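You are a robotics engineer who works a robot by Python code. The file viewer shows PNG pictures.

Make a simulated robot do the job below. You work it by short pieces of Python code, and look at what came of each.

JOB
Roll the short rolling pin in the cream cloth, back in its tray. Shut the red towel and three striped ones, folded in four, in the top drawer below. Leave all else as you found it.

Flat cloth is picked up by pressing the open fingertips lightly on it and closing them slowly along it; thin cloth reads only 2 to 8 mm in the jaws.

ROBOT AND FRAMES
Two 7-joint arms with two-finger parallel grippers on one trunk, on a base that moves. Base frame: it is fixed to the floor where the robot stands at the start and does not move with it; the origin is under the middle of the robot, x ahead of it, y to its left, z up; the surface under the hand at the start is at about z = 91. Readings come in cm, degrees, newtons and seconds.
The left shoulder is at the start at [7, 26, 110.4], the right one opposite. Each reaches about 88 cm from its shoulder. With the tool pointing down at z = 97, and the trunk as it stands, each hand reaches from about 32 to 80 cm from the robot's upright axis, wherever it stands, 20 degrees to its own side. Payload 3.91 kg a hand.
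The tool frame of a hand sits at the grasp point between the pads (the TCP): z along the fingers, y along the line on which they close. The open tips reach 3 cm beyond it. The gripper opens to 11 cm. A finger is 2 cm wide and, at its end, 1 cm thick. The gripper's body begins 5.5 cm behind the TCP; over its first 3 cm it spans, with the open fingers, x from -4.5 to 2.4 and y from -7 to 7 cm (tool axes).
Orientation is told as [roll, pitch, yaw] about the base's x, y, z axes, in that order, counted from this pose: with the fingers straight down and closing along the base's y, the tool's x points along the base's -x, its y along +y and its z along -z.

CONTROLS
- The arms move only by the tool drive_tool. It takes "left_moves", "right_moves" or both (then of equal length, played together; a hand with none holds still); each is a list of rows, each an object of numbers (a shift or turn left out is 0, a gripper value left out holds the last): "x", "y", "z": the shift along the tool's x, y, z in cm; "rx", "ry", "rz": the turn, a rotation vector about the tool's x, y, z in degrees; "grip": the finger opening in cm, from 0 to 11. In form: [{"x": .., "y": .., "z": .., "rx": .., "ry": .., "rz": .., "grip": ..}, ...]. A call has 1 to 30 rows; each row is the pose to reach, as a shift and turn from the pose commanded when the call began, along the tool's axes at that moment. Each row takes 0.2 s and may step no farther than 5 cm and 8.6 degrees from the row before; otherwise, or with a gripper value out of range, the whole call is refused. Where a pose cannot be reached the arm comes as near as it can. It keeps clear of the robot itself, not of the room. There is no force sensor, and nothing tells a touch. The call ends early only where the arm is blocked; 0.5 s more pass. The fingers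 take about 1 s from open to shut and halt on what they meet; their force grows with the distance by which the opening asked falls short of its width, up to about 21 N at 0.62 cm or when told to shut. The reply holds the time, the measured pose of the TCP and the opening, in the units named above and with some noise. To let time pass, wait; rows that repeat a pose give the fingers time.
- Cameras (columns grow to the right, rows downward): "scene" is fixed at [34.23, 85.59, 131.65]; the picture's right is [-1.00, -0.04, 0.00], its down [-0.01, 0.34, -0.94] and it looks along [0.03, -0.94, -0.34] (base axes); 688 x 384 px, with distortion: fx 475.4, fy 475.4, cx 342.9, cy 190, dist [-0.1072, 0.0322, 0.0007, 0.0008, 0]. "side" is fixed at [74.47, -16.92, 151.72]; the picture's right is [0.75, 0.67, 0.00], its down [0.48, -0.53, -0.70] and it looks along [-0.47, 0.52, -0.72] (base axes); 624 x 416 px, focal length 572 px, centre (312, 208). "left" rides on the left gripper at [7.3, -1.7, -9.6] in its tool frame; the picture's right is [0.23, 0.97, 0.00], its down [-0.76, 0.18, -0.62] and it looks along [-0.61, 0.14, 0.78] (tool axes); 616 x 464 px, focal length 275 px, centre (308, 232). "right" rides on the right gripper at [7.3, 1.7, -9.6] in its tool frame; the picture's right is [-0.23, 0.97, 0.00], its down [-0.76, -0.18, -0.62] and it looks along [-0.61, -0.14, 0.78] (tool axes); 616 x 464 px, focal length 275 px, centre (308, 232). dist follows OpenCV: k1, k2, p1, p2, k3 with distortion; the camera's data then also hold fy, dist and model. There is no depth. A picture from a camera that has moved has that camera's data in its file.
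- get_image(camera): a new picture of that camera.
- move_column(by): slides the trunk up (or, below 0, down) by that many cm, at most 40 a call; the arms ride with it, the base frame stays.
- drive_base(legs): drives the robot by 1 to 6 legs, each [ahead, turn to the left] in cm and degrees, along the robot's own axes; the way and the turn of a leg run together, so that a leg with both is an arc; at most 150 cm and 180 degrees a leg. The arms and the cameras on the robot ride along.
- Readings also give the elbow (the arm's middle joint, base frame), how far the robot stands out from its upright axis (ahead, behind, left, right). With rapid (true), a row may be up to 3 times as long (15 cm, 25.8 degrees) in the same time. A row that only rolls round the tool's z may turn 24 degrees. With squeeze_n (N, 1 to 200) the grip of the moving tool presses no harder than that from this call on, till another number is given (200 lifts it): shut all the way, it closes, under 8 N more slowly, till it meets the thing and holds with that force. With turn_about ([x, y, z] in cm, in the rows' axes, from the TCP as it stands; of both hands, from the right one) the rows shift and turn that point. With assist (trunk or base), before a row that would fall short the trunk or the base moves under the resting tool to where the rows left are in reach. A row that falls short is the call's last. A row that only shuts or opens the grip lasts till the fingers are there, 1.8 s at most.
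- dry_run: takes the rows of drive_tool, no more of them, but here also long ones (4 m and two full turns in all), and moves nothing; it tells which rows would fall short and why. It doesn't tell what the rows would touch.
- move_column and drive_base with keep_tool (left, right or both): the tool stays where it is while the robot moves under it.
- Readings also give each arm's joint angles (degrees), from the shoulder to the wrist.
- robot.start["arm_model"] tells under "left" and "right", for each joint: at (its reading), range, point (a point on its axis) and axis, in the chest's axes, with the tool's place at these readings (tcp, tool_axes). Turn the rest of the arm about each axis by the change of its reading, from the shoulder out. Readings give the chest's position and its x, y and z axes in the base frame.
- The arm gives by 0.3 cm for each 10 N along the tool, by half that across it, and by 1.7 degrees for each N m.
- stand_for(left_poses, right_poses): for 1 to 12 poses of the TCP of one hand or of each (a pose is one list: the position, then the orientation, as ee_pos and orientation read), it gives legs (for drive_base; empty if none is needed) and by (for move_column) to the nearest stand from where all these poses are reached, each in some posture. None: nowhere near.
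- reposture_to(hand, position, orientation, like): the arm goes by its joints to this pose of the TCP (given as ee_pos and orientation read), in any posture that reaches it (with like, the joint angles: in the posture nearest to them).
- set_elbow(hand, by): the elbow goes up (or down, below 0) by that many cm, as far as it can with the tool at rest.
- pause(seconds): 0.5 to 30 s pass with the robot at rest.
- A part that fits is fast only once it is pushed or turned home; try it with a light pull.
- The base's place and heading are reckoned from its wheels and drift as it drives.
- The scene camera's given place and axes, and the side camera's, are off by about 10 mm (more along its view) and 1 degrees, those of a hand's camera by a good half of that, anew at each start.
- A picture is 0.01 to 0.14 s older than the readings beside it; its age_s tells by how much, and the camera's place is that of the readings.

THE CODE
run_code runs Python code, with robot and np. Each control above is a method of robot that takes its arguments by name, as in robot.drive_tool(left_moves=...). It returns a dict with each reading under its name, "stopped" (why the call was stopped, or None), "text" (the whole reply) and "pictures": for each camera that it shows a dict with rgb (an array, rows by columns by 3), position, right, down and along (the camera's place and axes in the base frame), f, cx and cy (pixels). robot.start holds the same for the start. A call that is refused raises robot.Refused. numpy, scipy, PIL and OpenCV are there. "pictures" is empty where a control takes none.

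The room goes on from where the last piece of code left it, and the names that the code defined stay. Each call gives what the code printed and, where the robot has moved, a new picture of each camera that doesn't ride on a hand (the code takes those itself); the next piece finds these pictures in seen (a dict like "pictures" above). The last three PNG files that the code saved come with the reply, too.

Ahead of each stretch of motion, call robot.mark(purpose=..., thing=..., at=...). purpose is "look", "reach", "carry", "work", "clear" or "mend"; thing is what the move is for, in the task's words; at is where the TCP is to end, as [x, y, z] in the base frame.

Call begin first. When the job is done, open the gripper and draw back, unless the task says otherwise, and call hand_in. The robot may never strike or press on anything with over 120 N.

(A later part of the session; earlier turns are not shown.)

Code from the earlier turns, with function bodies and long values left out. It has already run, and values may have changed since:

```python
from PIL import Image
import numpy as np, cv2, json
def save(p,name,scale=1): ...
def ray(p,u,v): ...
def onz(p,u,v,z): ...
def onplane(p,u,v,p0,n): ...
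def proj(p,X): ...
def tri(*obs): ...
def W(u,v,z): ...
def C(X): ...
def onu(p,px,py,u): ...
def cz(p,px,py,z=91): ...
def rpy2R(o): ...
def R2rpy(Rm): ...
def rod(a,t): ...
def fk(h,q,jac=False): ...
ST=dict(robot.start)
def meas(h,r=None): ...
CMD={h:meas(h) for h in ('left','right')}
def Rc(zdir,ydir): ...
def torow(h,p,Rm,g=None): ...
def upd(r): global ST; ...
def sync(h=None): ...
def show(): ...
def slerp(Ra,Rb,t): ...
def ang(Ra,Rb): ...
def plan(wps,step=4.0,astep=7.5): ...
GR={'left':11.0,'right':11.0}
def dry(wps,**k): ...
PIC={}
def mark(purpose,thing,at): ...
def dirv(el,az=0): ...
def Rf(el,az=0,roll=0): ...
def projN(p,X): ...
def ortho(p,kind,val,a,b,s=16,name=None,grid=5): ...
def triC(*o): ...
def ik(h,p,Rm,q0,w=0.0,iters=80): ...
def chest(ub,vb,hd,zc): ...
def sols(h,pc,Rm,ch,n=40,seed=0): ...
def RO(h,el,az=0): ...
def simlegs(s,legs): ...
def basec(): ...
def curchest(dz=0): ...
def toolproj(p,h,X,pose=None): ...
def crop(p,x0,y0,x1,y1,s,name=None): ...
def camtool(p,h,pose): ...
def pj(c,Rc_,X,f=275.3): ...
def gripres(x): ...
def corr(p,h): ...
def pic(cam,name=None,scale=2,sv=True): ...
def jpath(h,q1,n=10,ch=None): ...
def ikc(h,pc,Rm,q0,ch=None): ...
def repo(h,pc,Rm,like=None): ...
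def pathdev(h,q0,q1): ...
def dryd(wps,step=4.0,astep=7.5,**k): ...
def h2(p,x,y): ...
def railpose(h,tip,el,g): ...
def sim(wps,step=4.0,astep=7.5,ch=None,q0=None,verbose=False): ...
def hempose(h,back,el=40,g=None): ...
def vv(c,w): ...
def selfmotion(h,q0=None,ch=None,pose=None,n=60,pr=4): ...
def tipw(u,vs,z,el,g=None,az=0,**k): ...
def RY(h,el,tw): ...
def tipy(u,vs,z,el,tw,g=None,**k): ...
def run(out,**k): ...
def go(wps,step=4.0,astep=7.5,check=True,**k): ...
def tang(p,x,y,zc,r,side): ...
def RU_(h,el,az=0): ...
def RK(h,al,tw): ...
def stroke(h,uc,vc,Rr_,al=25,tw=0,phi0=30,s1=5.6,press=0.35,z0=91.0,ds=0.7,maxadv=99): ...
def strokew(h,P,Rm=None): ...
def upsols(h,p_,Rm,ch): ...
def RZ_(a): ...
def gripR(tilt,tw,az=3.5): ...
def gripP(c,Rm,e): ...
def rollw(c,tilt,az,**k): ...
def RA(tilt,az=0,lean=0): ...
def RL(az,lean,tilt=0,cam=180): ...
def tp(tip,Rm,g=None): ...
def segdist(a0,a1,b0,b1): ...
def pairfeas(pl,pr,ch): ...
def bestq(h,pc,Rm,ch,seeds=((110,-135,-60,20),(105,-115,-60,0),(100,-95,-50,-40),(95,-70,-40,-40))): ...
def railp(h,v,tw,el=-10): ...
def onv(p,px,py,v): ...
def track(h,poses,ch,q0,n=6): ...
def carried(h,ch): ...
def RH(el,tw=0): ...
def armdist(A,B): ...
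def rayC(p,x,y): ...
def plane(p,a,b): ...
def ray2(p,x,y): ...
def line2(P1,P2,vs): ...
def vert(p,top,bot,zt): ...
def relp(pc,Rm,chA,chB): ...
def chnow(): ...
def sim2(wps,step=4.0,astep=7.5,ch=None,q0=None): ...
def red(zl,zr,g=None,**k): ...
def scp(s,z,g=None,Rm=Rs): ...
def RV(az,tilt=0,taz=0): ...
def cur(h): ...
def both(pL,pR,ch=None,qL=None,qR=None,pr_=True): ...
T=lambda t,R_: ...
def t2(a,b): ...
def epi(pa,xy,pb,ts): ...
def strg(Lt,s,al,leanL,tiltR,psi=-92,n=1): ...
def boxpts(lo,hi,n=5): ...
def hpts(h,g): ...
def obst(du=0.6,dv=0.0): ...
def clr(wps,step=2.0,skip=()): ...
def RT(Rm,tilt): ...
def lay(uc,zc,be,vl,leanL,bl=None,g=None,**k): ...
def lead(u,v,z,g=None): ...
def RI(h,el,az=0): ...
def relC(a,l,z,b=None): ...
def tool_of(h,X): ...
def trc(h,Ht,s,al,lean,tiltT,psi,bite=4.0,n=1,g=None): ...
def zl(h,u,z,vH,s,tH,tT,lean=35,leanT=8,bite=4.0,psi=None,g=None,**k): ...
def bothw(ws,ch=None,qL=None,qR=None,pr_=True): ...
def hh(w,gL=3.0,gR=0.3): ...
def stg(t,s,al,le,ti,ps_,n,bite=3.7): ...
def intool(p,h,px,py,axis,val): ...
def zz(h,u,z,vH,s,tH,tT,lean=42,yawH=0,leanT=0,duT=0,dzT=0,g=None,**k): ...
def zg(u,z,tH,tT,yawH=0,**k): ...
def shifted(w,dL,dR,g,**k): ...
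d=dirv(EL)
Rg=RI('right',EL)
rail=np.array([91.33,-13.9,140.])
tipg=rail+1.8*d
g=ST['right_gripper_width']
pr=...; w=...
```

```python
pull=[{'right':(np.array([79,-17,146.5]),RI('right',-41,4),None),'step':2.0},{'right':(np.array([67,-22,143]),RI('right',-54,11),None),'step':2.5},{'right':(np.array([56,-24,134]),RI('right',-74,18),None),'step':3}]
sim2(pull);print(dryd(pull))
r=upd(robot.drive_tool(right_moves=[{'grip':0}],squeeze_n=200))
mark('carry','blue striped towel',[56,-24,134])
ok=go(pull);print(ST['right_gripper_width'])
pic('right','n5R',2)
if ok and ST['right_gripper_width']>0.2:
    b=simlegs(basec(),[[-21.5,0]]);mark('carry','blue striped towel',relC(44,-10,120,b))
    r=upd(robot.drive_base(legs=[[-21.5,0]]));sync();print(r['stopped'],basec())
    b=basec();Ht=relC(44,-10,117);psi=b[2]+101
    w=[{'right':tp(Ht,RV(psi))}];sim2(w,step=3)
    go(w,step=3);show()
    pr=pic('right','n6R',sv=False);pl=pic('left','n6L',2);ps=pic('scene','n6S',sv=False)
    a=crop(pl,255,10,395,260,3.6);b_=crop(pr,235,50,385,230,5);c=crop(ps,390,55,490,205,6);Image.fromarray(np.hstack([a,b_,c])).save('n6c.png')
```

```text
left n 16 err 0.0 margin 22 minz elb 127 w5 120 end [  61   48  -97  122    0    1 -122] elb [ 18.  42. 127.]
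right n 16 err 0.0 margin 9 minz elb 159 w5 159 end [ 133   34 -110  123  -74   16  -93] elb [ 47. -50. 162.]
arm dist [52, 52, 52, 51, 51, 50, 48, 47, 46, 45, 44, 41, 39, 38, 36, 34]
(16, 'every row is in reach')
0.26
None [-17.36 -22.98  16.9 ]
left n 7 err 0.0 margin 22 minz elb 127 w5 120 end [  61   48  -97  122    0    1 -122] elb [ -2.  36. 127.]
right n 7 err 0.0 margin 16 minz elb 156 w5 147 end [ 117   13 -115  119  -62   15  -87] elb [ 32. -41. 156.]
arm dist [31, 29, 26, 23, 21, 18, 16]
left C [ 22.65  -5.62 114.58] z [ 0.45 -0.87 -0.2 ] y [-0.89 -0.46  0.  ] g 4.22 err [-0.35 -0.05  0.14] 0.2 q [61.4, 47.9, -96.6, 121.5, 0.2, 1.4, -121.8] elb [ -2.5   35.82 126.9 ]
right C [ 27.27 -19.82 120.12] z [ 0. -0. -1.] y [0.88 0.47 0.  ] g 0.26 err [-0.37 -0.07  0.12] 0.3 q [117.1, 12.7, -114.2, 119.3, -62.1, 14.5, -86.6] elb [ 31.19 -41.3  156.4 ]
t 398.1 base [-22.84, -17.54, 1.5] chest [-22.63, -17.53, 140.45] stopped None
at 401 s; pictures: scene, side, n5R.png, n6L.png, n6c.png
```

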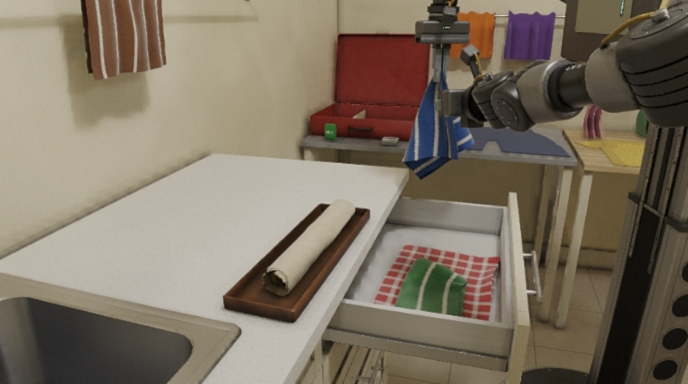

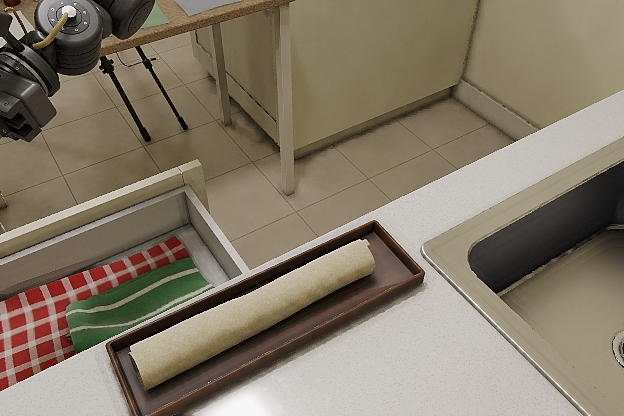

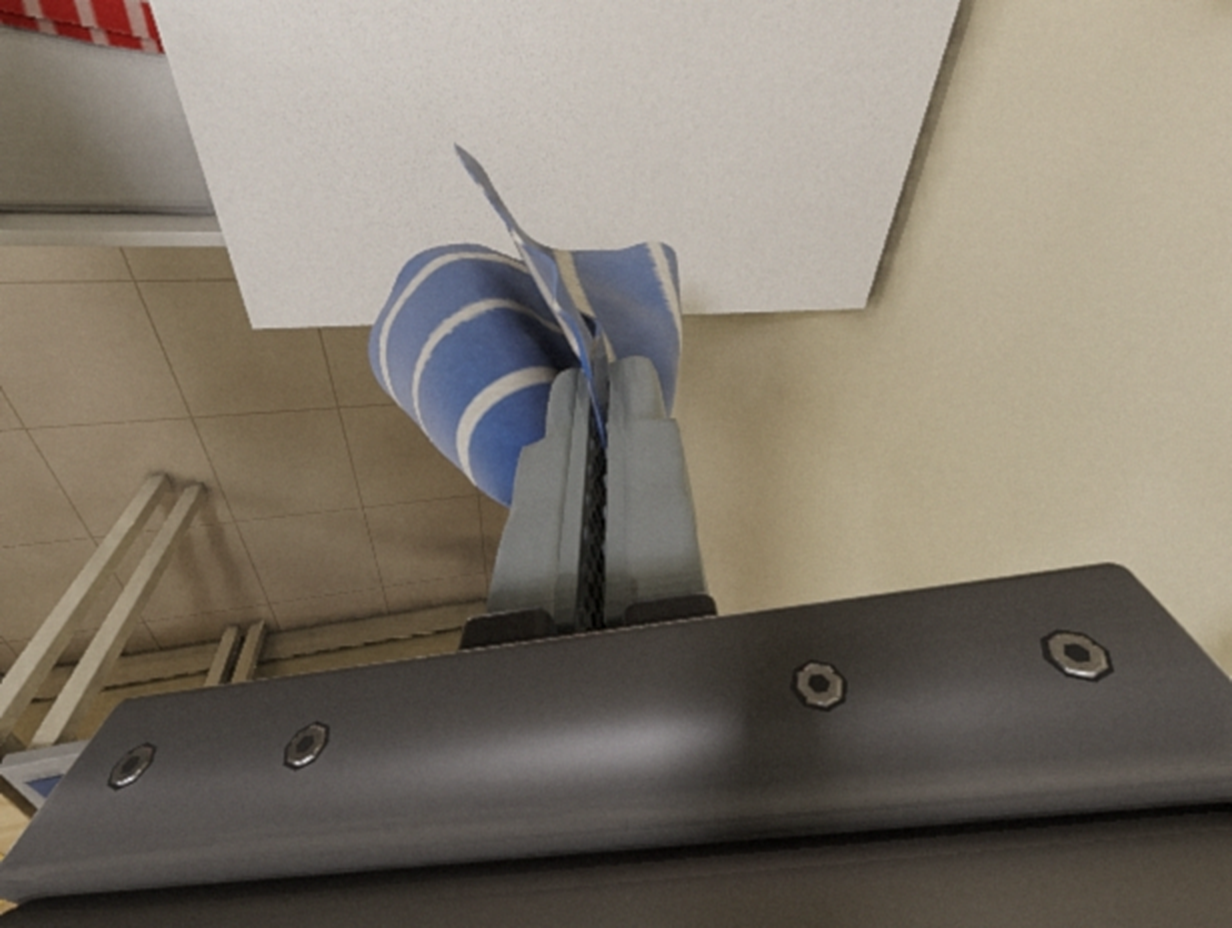

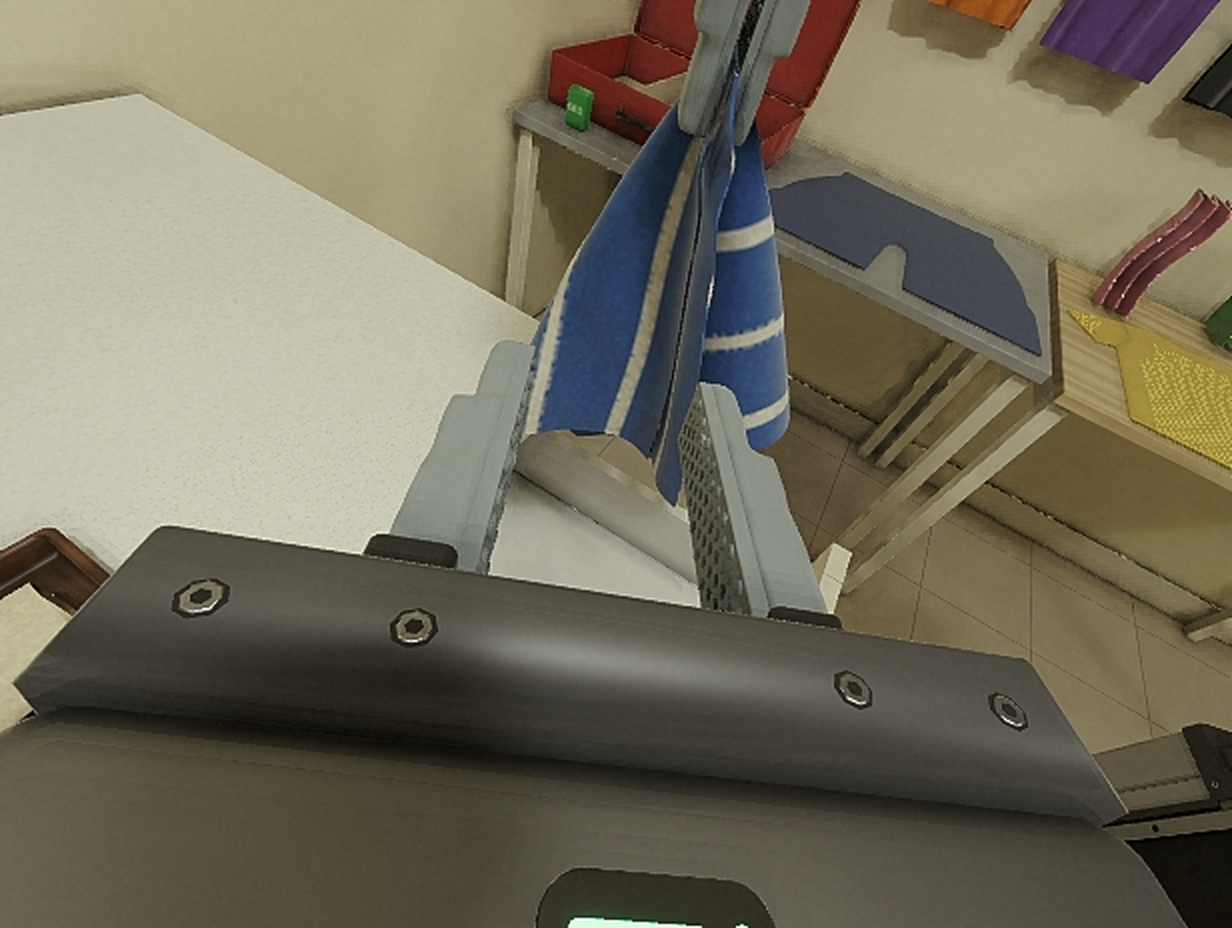

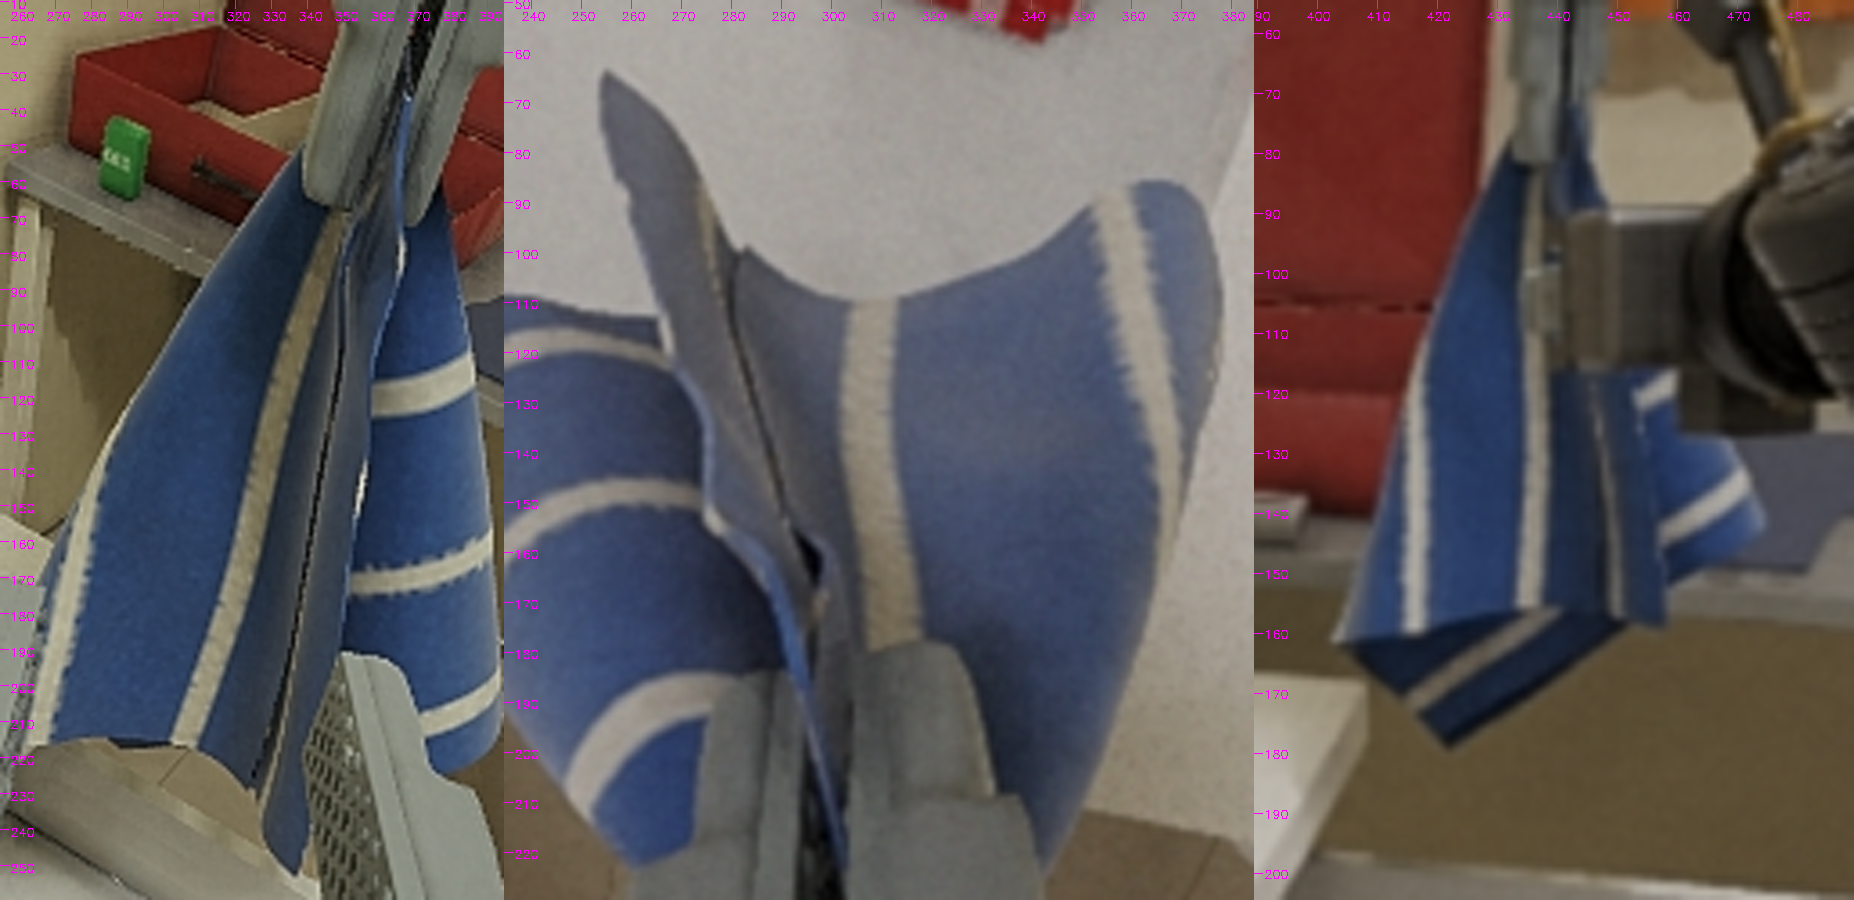

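```python
for nm,a,b_ in [('front corner',(337,252),(255,64)),('back corner',(325,228),(283,99)),('back stripe1 hem',(306,216),(308,109)),('back kink',(352,80),(299,160)),('back edge',(348,110),(290,150))]:
    X,e=triC((pl,*a),(pr,*b_));print(nm,X.round(1),e,tool_of('right',X))
crop(pl,320,25,395,165,7,'n6d');crop(pr,255,110,330,230,8,'n6e')
# epipolar lines of the front edge points of the left picture in the right picture
for xy in [(368,36),(367,60),(366,80),(361,100),(357,125),(355,146),(351,180)]:
    o,dd=ray2(pl,2*xy[0]+.5,2*xy[1]+.5);out=[]
    for t in np.arange(14,32,.5):
        X=o+t*dd;T_=tool_of('right',X)
        if 0.9<T_[0]<6:
            mx,my=projN(pr,W(*X)[None,None]);out.append((round(float(mx[0,0])),round(float(my[0,0])),tuple(T_.round(1).tolist())))
    print(xy,out[::2])
```

```text
front corner [ 21.9 -17.9  99.7] [0.01, 0.01] [ 4.32 -3.9  20.4 ]
back corner [ 24.8 -20.2  99.5] [0.14, 0.14] [ 0.89 -2.4  20.61]
back stripe1 hem [ 27.6 -20.5  99.3] [0.04, 0.04] [-0.66 -0.11 20.83]
back kink [ 26.7 -18.4 116.4] [0.16, 0.16] [1.53 0.16 3.69]
back edge [ 26.3 -18.9 114.1] [0.22, 0.22] [ 1.23 -0.43  5.97]
(368, 36) [(296, 65, (5.9, 1.1, -0.0)), (298, 101, (4.9, 0.9, 0.2)), (300, 131, (3.9, 0.7, 0.4)), (301, 157, (3.0, 0.5, 0.6)), (303, 178, (2.0, 0.3, 0.8)), (304, 197, (1.1, 0.2, 1.0))]
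(367, 60) [(285, 69, (5.7, 0.7, 1.0)), (288, 100, (4.8, 0.5, 1.3)), (290, 126, (3.8, 0.3, 1.6)), (291, 149, (2.9, 0.1, 1.8)), (293, 168, (1.9, -0.1, 2.1)), (294, 185, (1.0, -0.4, 2.4))]
(366, 80) [(278, 71, (5.6, 0.3, 2.1)), (280, 99, (4.6, 0.1, 2.4)), (282, 122, (3.7, -0.1, 2.7)), (284, 142, (2.8, -0.4, 3.0)), (285, 160, (1.9, -0.6, 3.3)), (286, 175, (1.0, -0.8, 3.6))]
(361, 100) [(276, 55, (6.0, 0.2, 3.0)), (278, 82, (5.0, 0.0, 3.4)), (280, 104, (4.2, -0.2, 3.8)), (281, 124, (3.2, -0.4, 4.2)), (283, 141, (2.3, -0.6, 4.5)), (284, 156, (1.4, -0.9, 4.9))]
(357, 125) [(272, 60, (5.7, -0.2, 4.7)), (273, 81, (4.8, -0.4, 5.2)), (275, 100, (4.0, -0.6, 5.6)), (277, 117, (3.1, -0.9, 6.0)), (278, 132, (2.2, -1.1, 6.5)), (279, 145, (1.4, -1.3, 6.9))]
(355, 146) [(265, 51, (6.0, -0.5, 6.1)), (267, 71, (5.1, -0.8, 6.6)), (269, 89, (4.3, -1.0, 7.1)), (270, 104, (3.4, -1.3, 7.6)), (272, 118, (2.6, -1.5, 8.1)), (273, 130, (1.8, -1.8, 8.6)), (274, 141, (1.0, -2.0, 9.0))]
(351, 180) [(259, 53, (5.8, -1.4, 9.1)), (260, 68, (5.0, -1.6, 9.7)), (262, 82, (4.2, -1.9, 10.3)), (263, 94, (3.5, -2.2, 10.9)), (264, 105, (2.7, -2.4, 11.4)), (265, 114, (1.9, -2.7, 12.0)), (266, 123, (1.2, -2.9, 12.6))]
at 401 s; pictures: n6d.png, n6e.png
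```

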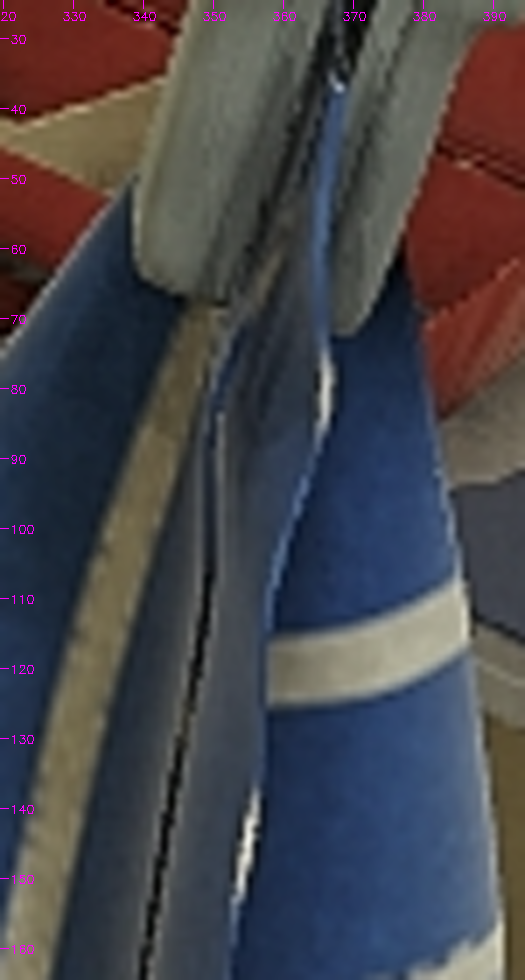

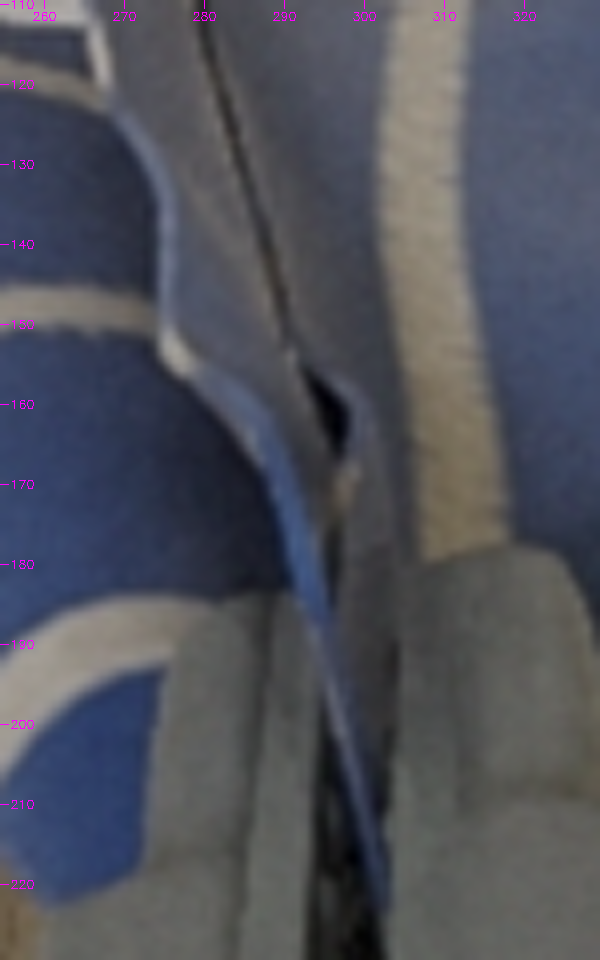

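```python
Ht=C(CMD['right'][0])+[0,0,-3];BT=4.5
wa=trc('right',Ht,2.7,0,0,80,psi,bite=BT,g=5.0)
pre=(wa['left'][0]-5*C(wa['left'][1][:,2]),wa['left'][1],5.0)
w=[{'left':pre},{'left':wa['left'],'step':1.7}]
print(hh(wa,5.0),hh(wa,.3));sim2(w)
mark('reach','blue striped towel',wa['left'][0])
go(w)
pr=pic('right','n7R',sv=False);pl=pic('left','n7L',sv=False)
Image.fromarray(np.hstack([crop(pr,220,50,400,250,4.5),crop(pl,220,110,400,310,4.5)])).save('n7c.png');show()
```

```text
(np.float64(1.3), array([ 10. ,  -3.9, -11.5]), array([10. ,  3.9, -8.2])) (np.float64(0.9), array([ 1. , -0.2, -0.2]), array([1. , 0.2, 3. ]))
left n 6 err 0.0 margin 23 minz elb 123 w5 119 end [  60   26  -95  114    2  -12 -121] elb [  7.  26. 123.]
right n 6 err 0.0 margin 22 minz elb 156 w5 147 end [ 117   13 -114  119  -62   14  -87] elb [ 31. -41. 156.]
arm dist [13, 10, 7, 6, 5, 5]
left C [ 27.08 -19.27 115.26] z [ 0.46 -0.87 -0.17] y [-0.88 -0.47 -0.  ] g 5.0 err [-0.22 -0.17  0.13] 0.2 q [59.8, 26.1, -94.7, 114.3, 1.6, -12.8, -121.0] elb [  7.05  26.01 122.4 ]
right C [ 27.33 -19.94 120.1 ] z [ 0. -0. -1.] y [0.88 0.47 0.  ] g 0.26 err [-0.32 -0.19  0.1 ] 0.3 q [117.1, 12.8, -114.2, 119.3, -62.1, 14.5, -86.7] elb [ 31.21 -41.4  156.4 ]
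t 403.3 base [-22.84, -17.54, 1.5] chest [-22.65, -17.63, 140.42] stopped None
at 405 s; pictures: scene, side, n7c.png
```

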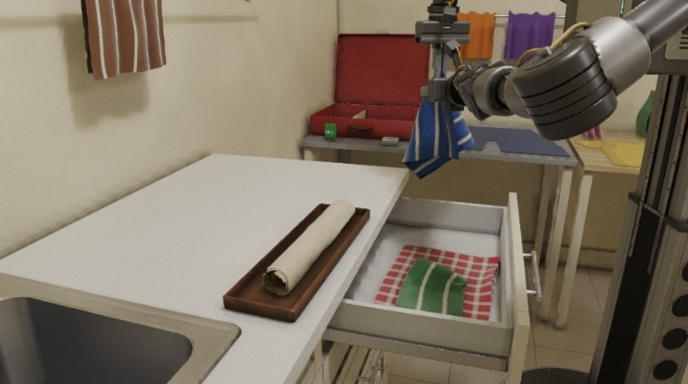

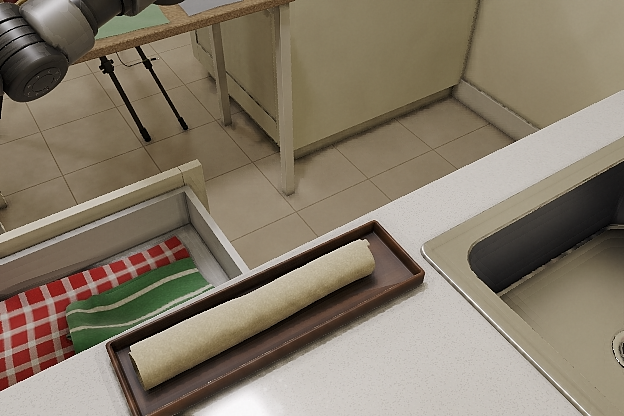

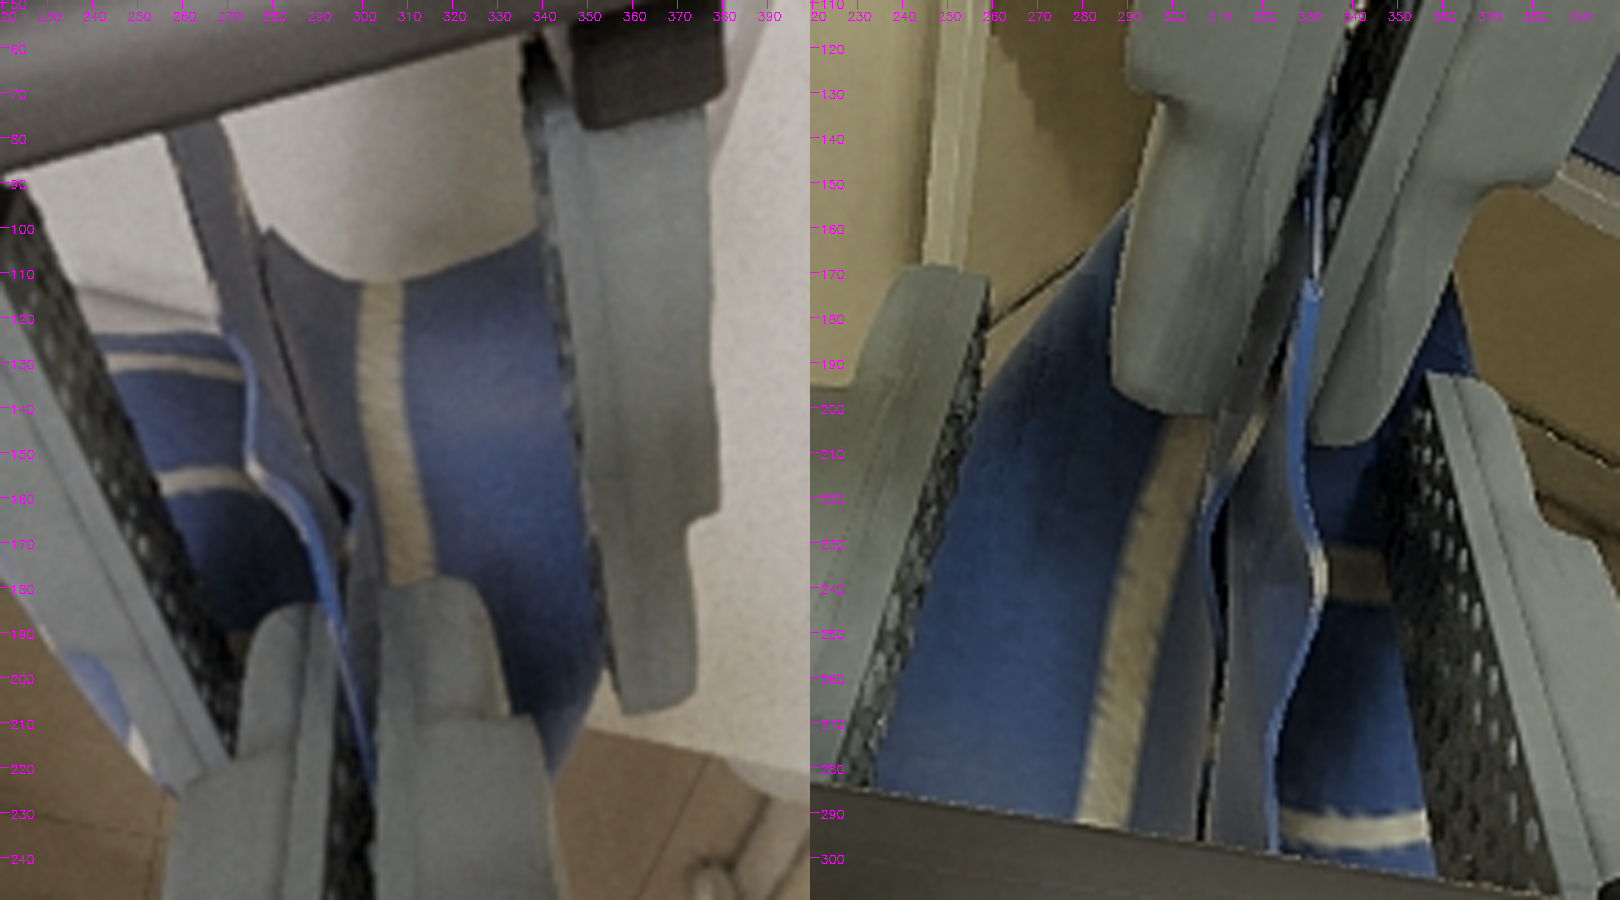

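```python
for nm,a,b_ in [('front spot',(366,80),(333,236)),('fold corner',(368,36),(331,173)),('back kink',(350,80),(308,226)),('back spot',(357,62),(317,208)),('finger tip L',(352,68),(308,201))]:
    X,e=triC((PIC['n6L'],*a),(pl,*b_));print(nm,e,tool_of('right',X),tool_of('left',X))
X,e=triC((pr,276,153),(pl,333,236));print(e,tool_of('right',X))
```

```text
front spot [0.01, 0.01] [ 2.35 -0.47  3.18] [ 1.34  0.55 -1.89]
fold corner [0.0, 0.0] [1.81 0.3  0.87] [ 3.71 -0.22 -1.77]
back kink [0.04, 0.04] [1.57 0.42 3.74] [ 0.94 -0.34 -1.02]
back spot [0.05, 0.05] [1.84 0.4  2.44] [ 2.17 -0.31 -1.52]
finger tip L [0.05, 0.05] [0.69 0.49 3.23] [ 1.59 -0.41 -0.25]
[0.2, 0.2] [ 2.51 -0.62  3.02]
at 405 s; pictures: none, as the robot has not moved
```

```python
mark('work','blue striped towel',cur('left')[0])
go([{'left':(None,None,1.0),'n':5}],check=False)
r=upd(robot.drive_tool(left_moves=[{'grip':0}],squeeze_n=1.5));GR['left']=0
show()
pr=pic('right','n8R',sv=False);pl=pic('left','n8L',sv=False);ps=pic('scene','n8S',sv=False)
Image.fromarray(np.hstack([crop(pr,230,80,370,230,6),crop(pl,260,150,380,300,6)])).save('n8c.png');crop(ps,390,55,490,205,6,'n8d');
```

```text
left C [ 27.05 -19.23 115.31] z [ 0.46 -0.87 -0.17] y [-0.88 -0.47 -0.  ] g 0.3 err [-0.25 -0.13  0.18] 0.1 q [59.8, 26.2, -94.6, 114.4, 1.6, -12.8, -120.9] elb [  7.03  26.1  122.5 ]
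right C [ 27.32 -19.91 120.1 ] z [ 0.01 -0.   -1.  ] y [0.88 0.47 0.01] g 0.26 err [-0.33 -0.16  0.1 ] 0.4 q [117.1, 12.8, -114.2, 119.3, -62.1, 14.5, -86.6] elb [ 31.21 -41.4  156.4 ]
t 408.4 base [-22.84, -17.54, 1.5] chest [-22.66, -17.61, 140.42] stopped None
at 410 s; pictures: scene, side, n8c.png, n8d.png
```

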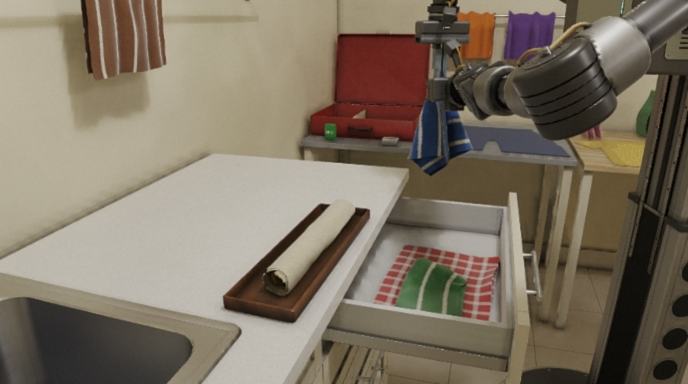

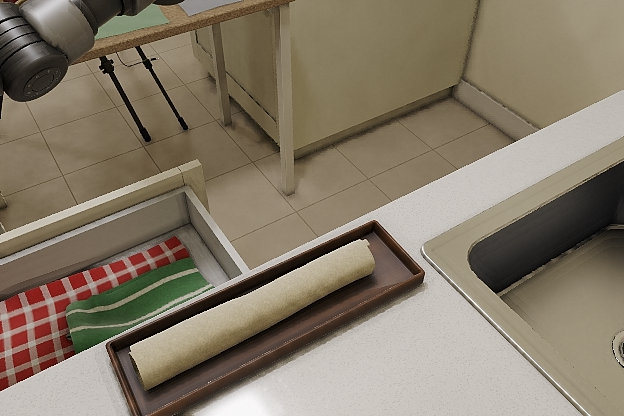

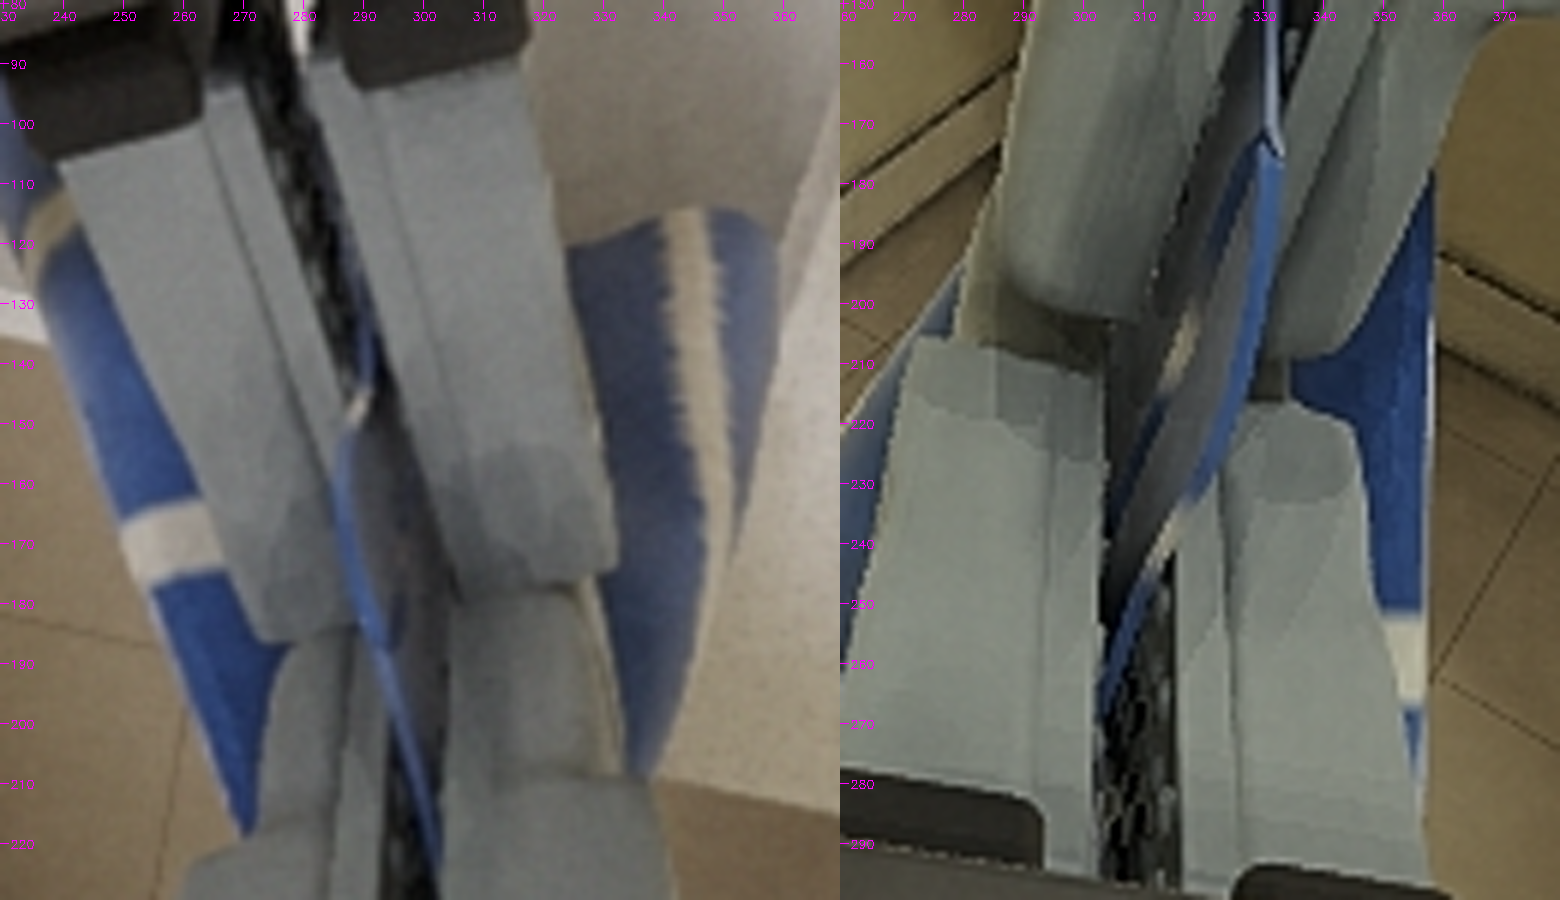

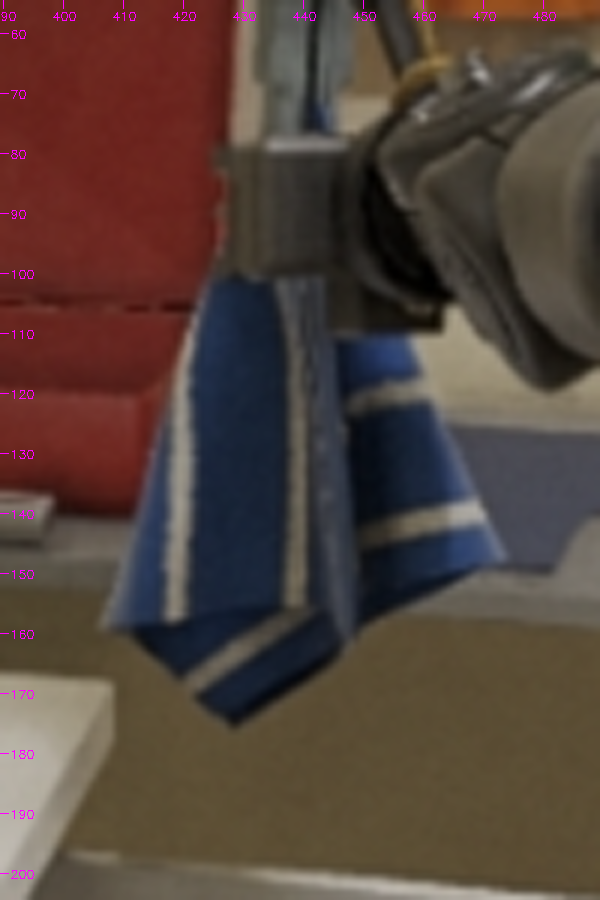

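```python
H0=Ht.copy();H1=np.array([24,-12,114.]);
def stg(t,s,al,le,ti,ps_,n,bite=BT): return trc('right',H0+(H1-H0)*t,s,al,le,ti,ps_,bite=bite,n=n)
w=[stg(.08,4.5,10,4,74,psi-1,3),stg(.25,6.8,26,14,60,psi-5,4),stg(.5,9.5,44,26,45,psi-11,4)]
for x in w: print(hh(x,0.3))
sim2(w);clr(w)
mark('work','blue striped towel',w[-1]['left'][0])
go(w);show()
pr=pic('right','o1R',2);pl=pic('left','o1L',2)
Image.fromarray(np.hstack([crop(pr,220,0,350,210,4.3),crop(pl,250,60,380,270,4.3)])).save('o1c.png')
```

```text
(np.float64(2.6), array([ 1. , -0.2, -0.2]), array([1. , 0.2, 3. ]))
(np.float64(4.1), array([ 10. ,  -3.9, -12.6]), array([10. ,  3.9, -8.2]))
(np.float64(6.2), array([ 10. ,  -0.6, -12.6]), array([10. ,  0.6, -8.2]))
left n 11 err 0.0 margin 27 minz elb 123 w5 119 end [  81   30 -104  116  -32   -7 -104] elb [  9.  30. 134.]
right n 11 err 0.0 margin 20 minz elb 149 w5 142 end [ 106   28 -110  124  -46    3  -84] elb [ 34. -50. 149.]
arm dist [6, 6, 7, 7, 8, 8, 9, 10, 10, 11, 12]
left clear {} of 11
right clear {} of 11
left C [ 23.68  -9.51 110.06] z [ 0.21 -0.68 -0.71] y [-0.96 -0.29 -0.  ] g 0.3 err [-0.16 -0.17  0.23] 0.0 q [81.6, 30.4, -104.0, 117.1, -31.5, -7.6, -103.3] elb [  9.39  29.55 134.6 ]
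right C [ 25.94 -17.19 118.31] z [-0.13  0.42 -0.9 ] y [0.96 0.29 0.  ] g 0.26 err [-0.27 -0.06  0.11] 0.1 q [106.5, 27.7, -109.9, 124.4, -45.9, 2.4, -83.2] elb [ 33.71 -50.46 149.2 ]
t 413.6 base [-22.84, -17.54, 1.5] chest [-22.64, -17.63, 140.37] stopped None
at 416 s; pictures: scene, side, o1R.png, o1L.png, o1c.png
```

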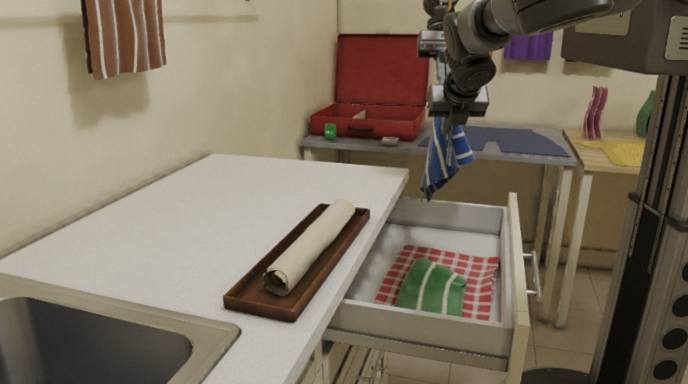

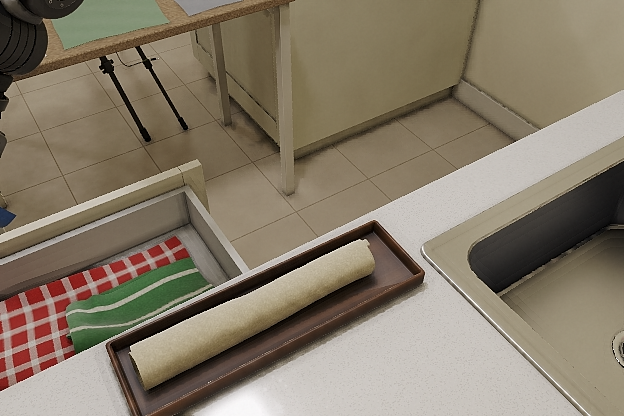

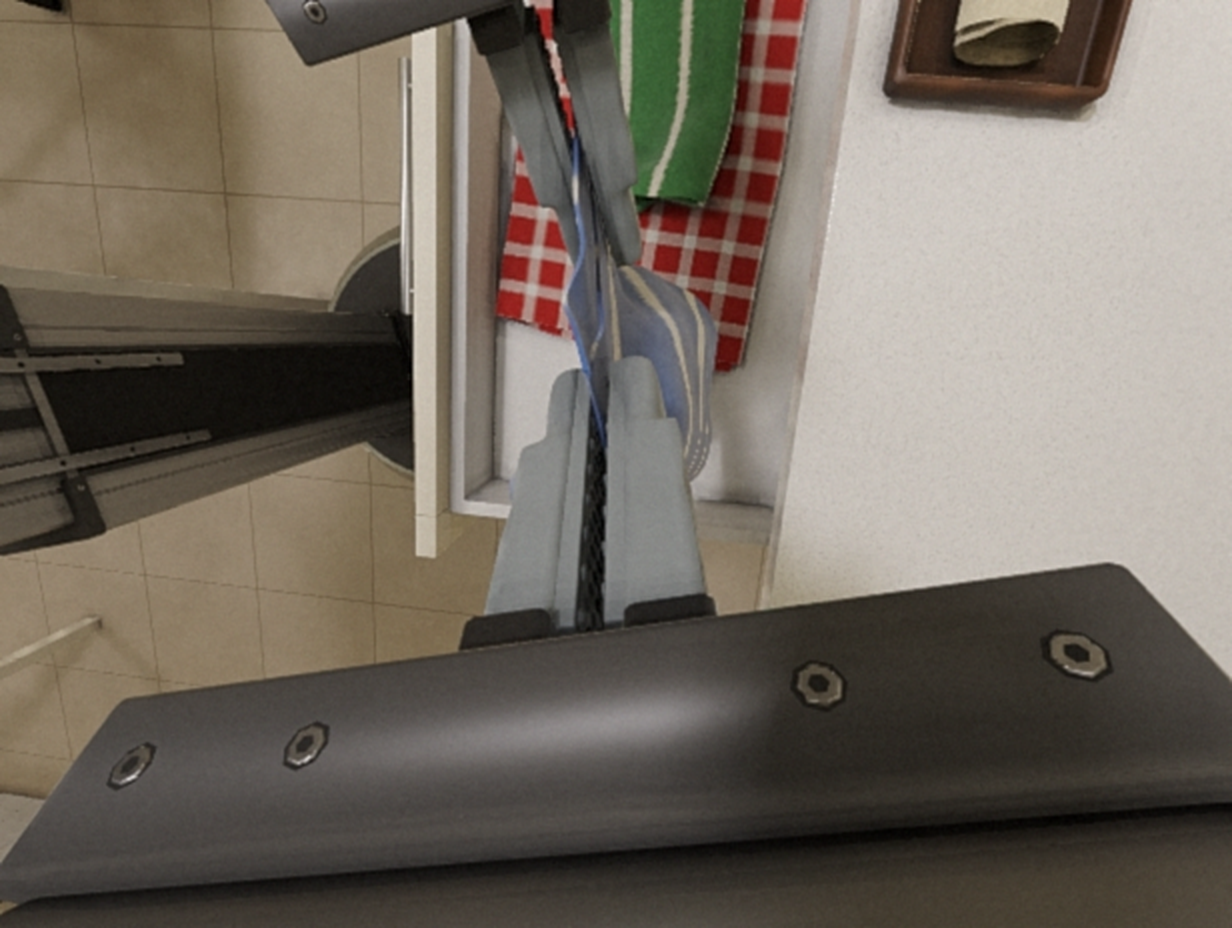

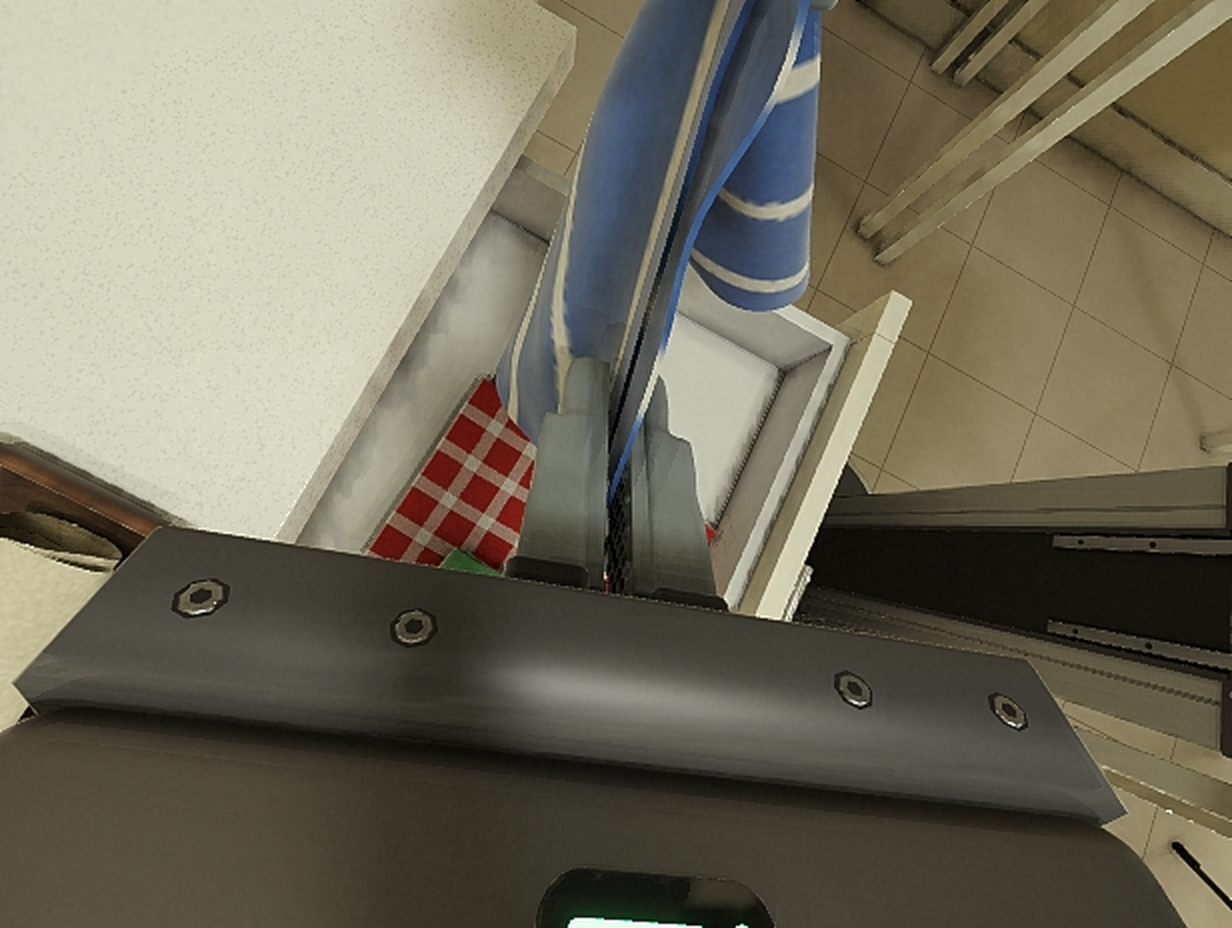

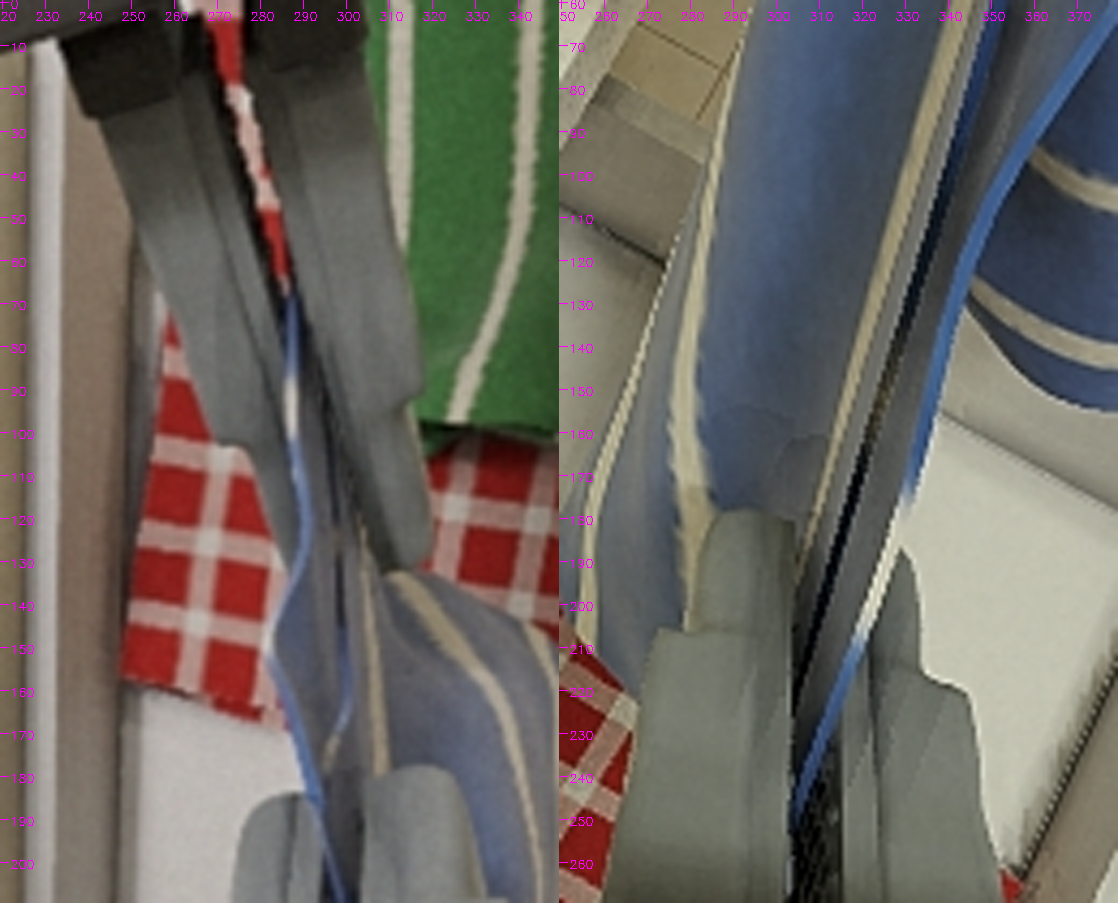

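```python
for nm,a,b_ in [('front spot',(323,196),(287,94)),('back spot',(324,155),(298,128))]:
    X,e=triC((pl,*a),(pr,*b_));print(nm,e,tool_of('left',X))
def edge_pts(pa,la,pb,lb,h):
    "intersect rays of polyline la with the surface spanned by polyline lb"
    out=[]
    for xy in la:
        o,dd=ray2(pa,2*xy[0]+.5,2*xy[1]+.5)
        for q0,q1 in zip(lb[:-1],lb[1:]):
            n,c=plane(pb,2*np.array(q0)+.5,2*np.array(q1)+.5);t=(c-n@o)/(n@dd);X=o+t*dd
            mx,my=projN(pb,W(*X)[None,None]);y=float(my[0,0])
            if t>0 and min(q0[1],q1[1])<=y<=max(q0[1],q1[1]): out.append(tool_of(h,X).tolist())
    return out
crop(pl,285,130,350,260,8,'o1d');crop(pr,265,50,320,190,7,'o1e')
for nm,p,pts in [('front L',pl,[(313,226),(306,245)]),('back L',pl,[(308,203),(304,222)]),('stripe L',pl,[(305,194)]),('front R',pr,[(287,70),(287,82)]),('back R',pr,[(292,85),(295,105)]),('stripe R',pr,[(303,120)])]:
    print(nm,[intool(p,'left',*x,0,1.0).tolist() for x in pts])
```

```text
front spot [0.23, 0.23] [ 2.36  0.16 -0.89]
back spot [0.22, 0.22] [3.24 0.01 0.82]
front L [[1.0, -0.11, -1.0], [1.0, -0.38, -2.22]]
back L [[1.0, -0.32, 0.62], [1.0, -0.48, -0.85]]
stripe L [[1.0, -0.47, 1.33]]
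front R [[1.0, 0.16, -1.52], [1.0, 0.35, -0.85]]
back R [[1.0, 0.1, -0.6], [1.0, 0.26, 0.71]]
stripe R [[1.0, 0.01, 1.92]]
at 416 s; pictures: o1d.png, o1e.png
```

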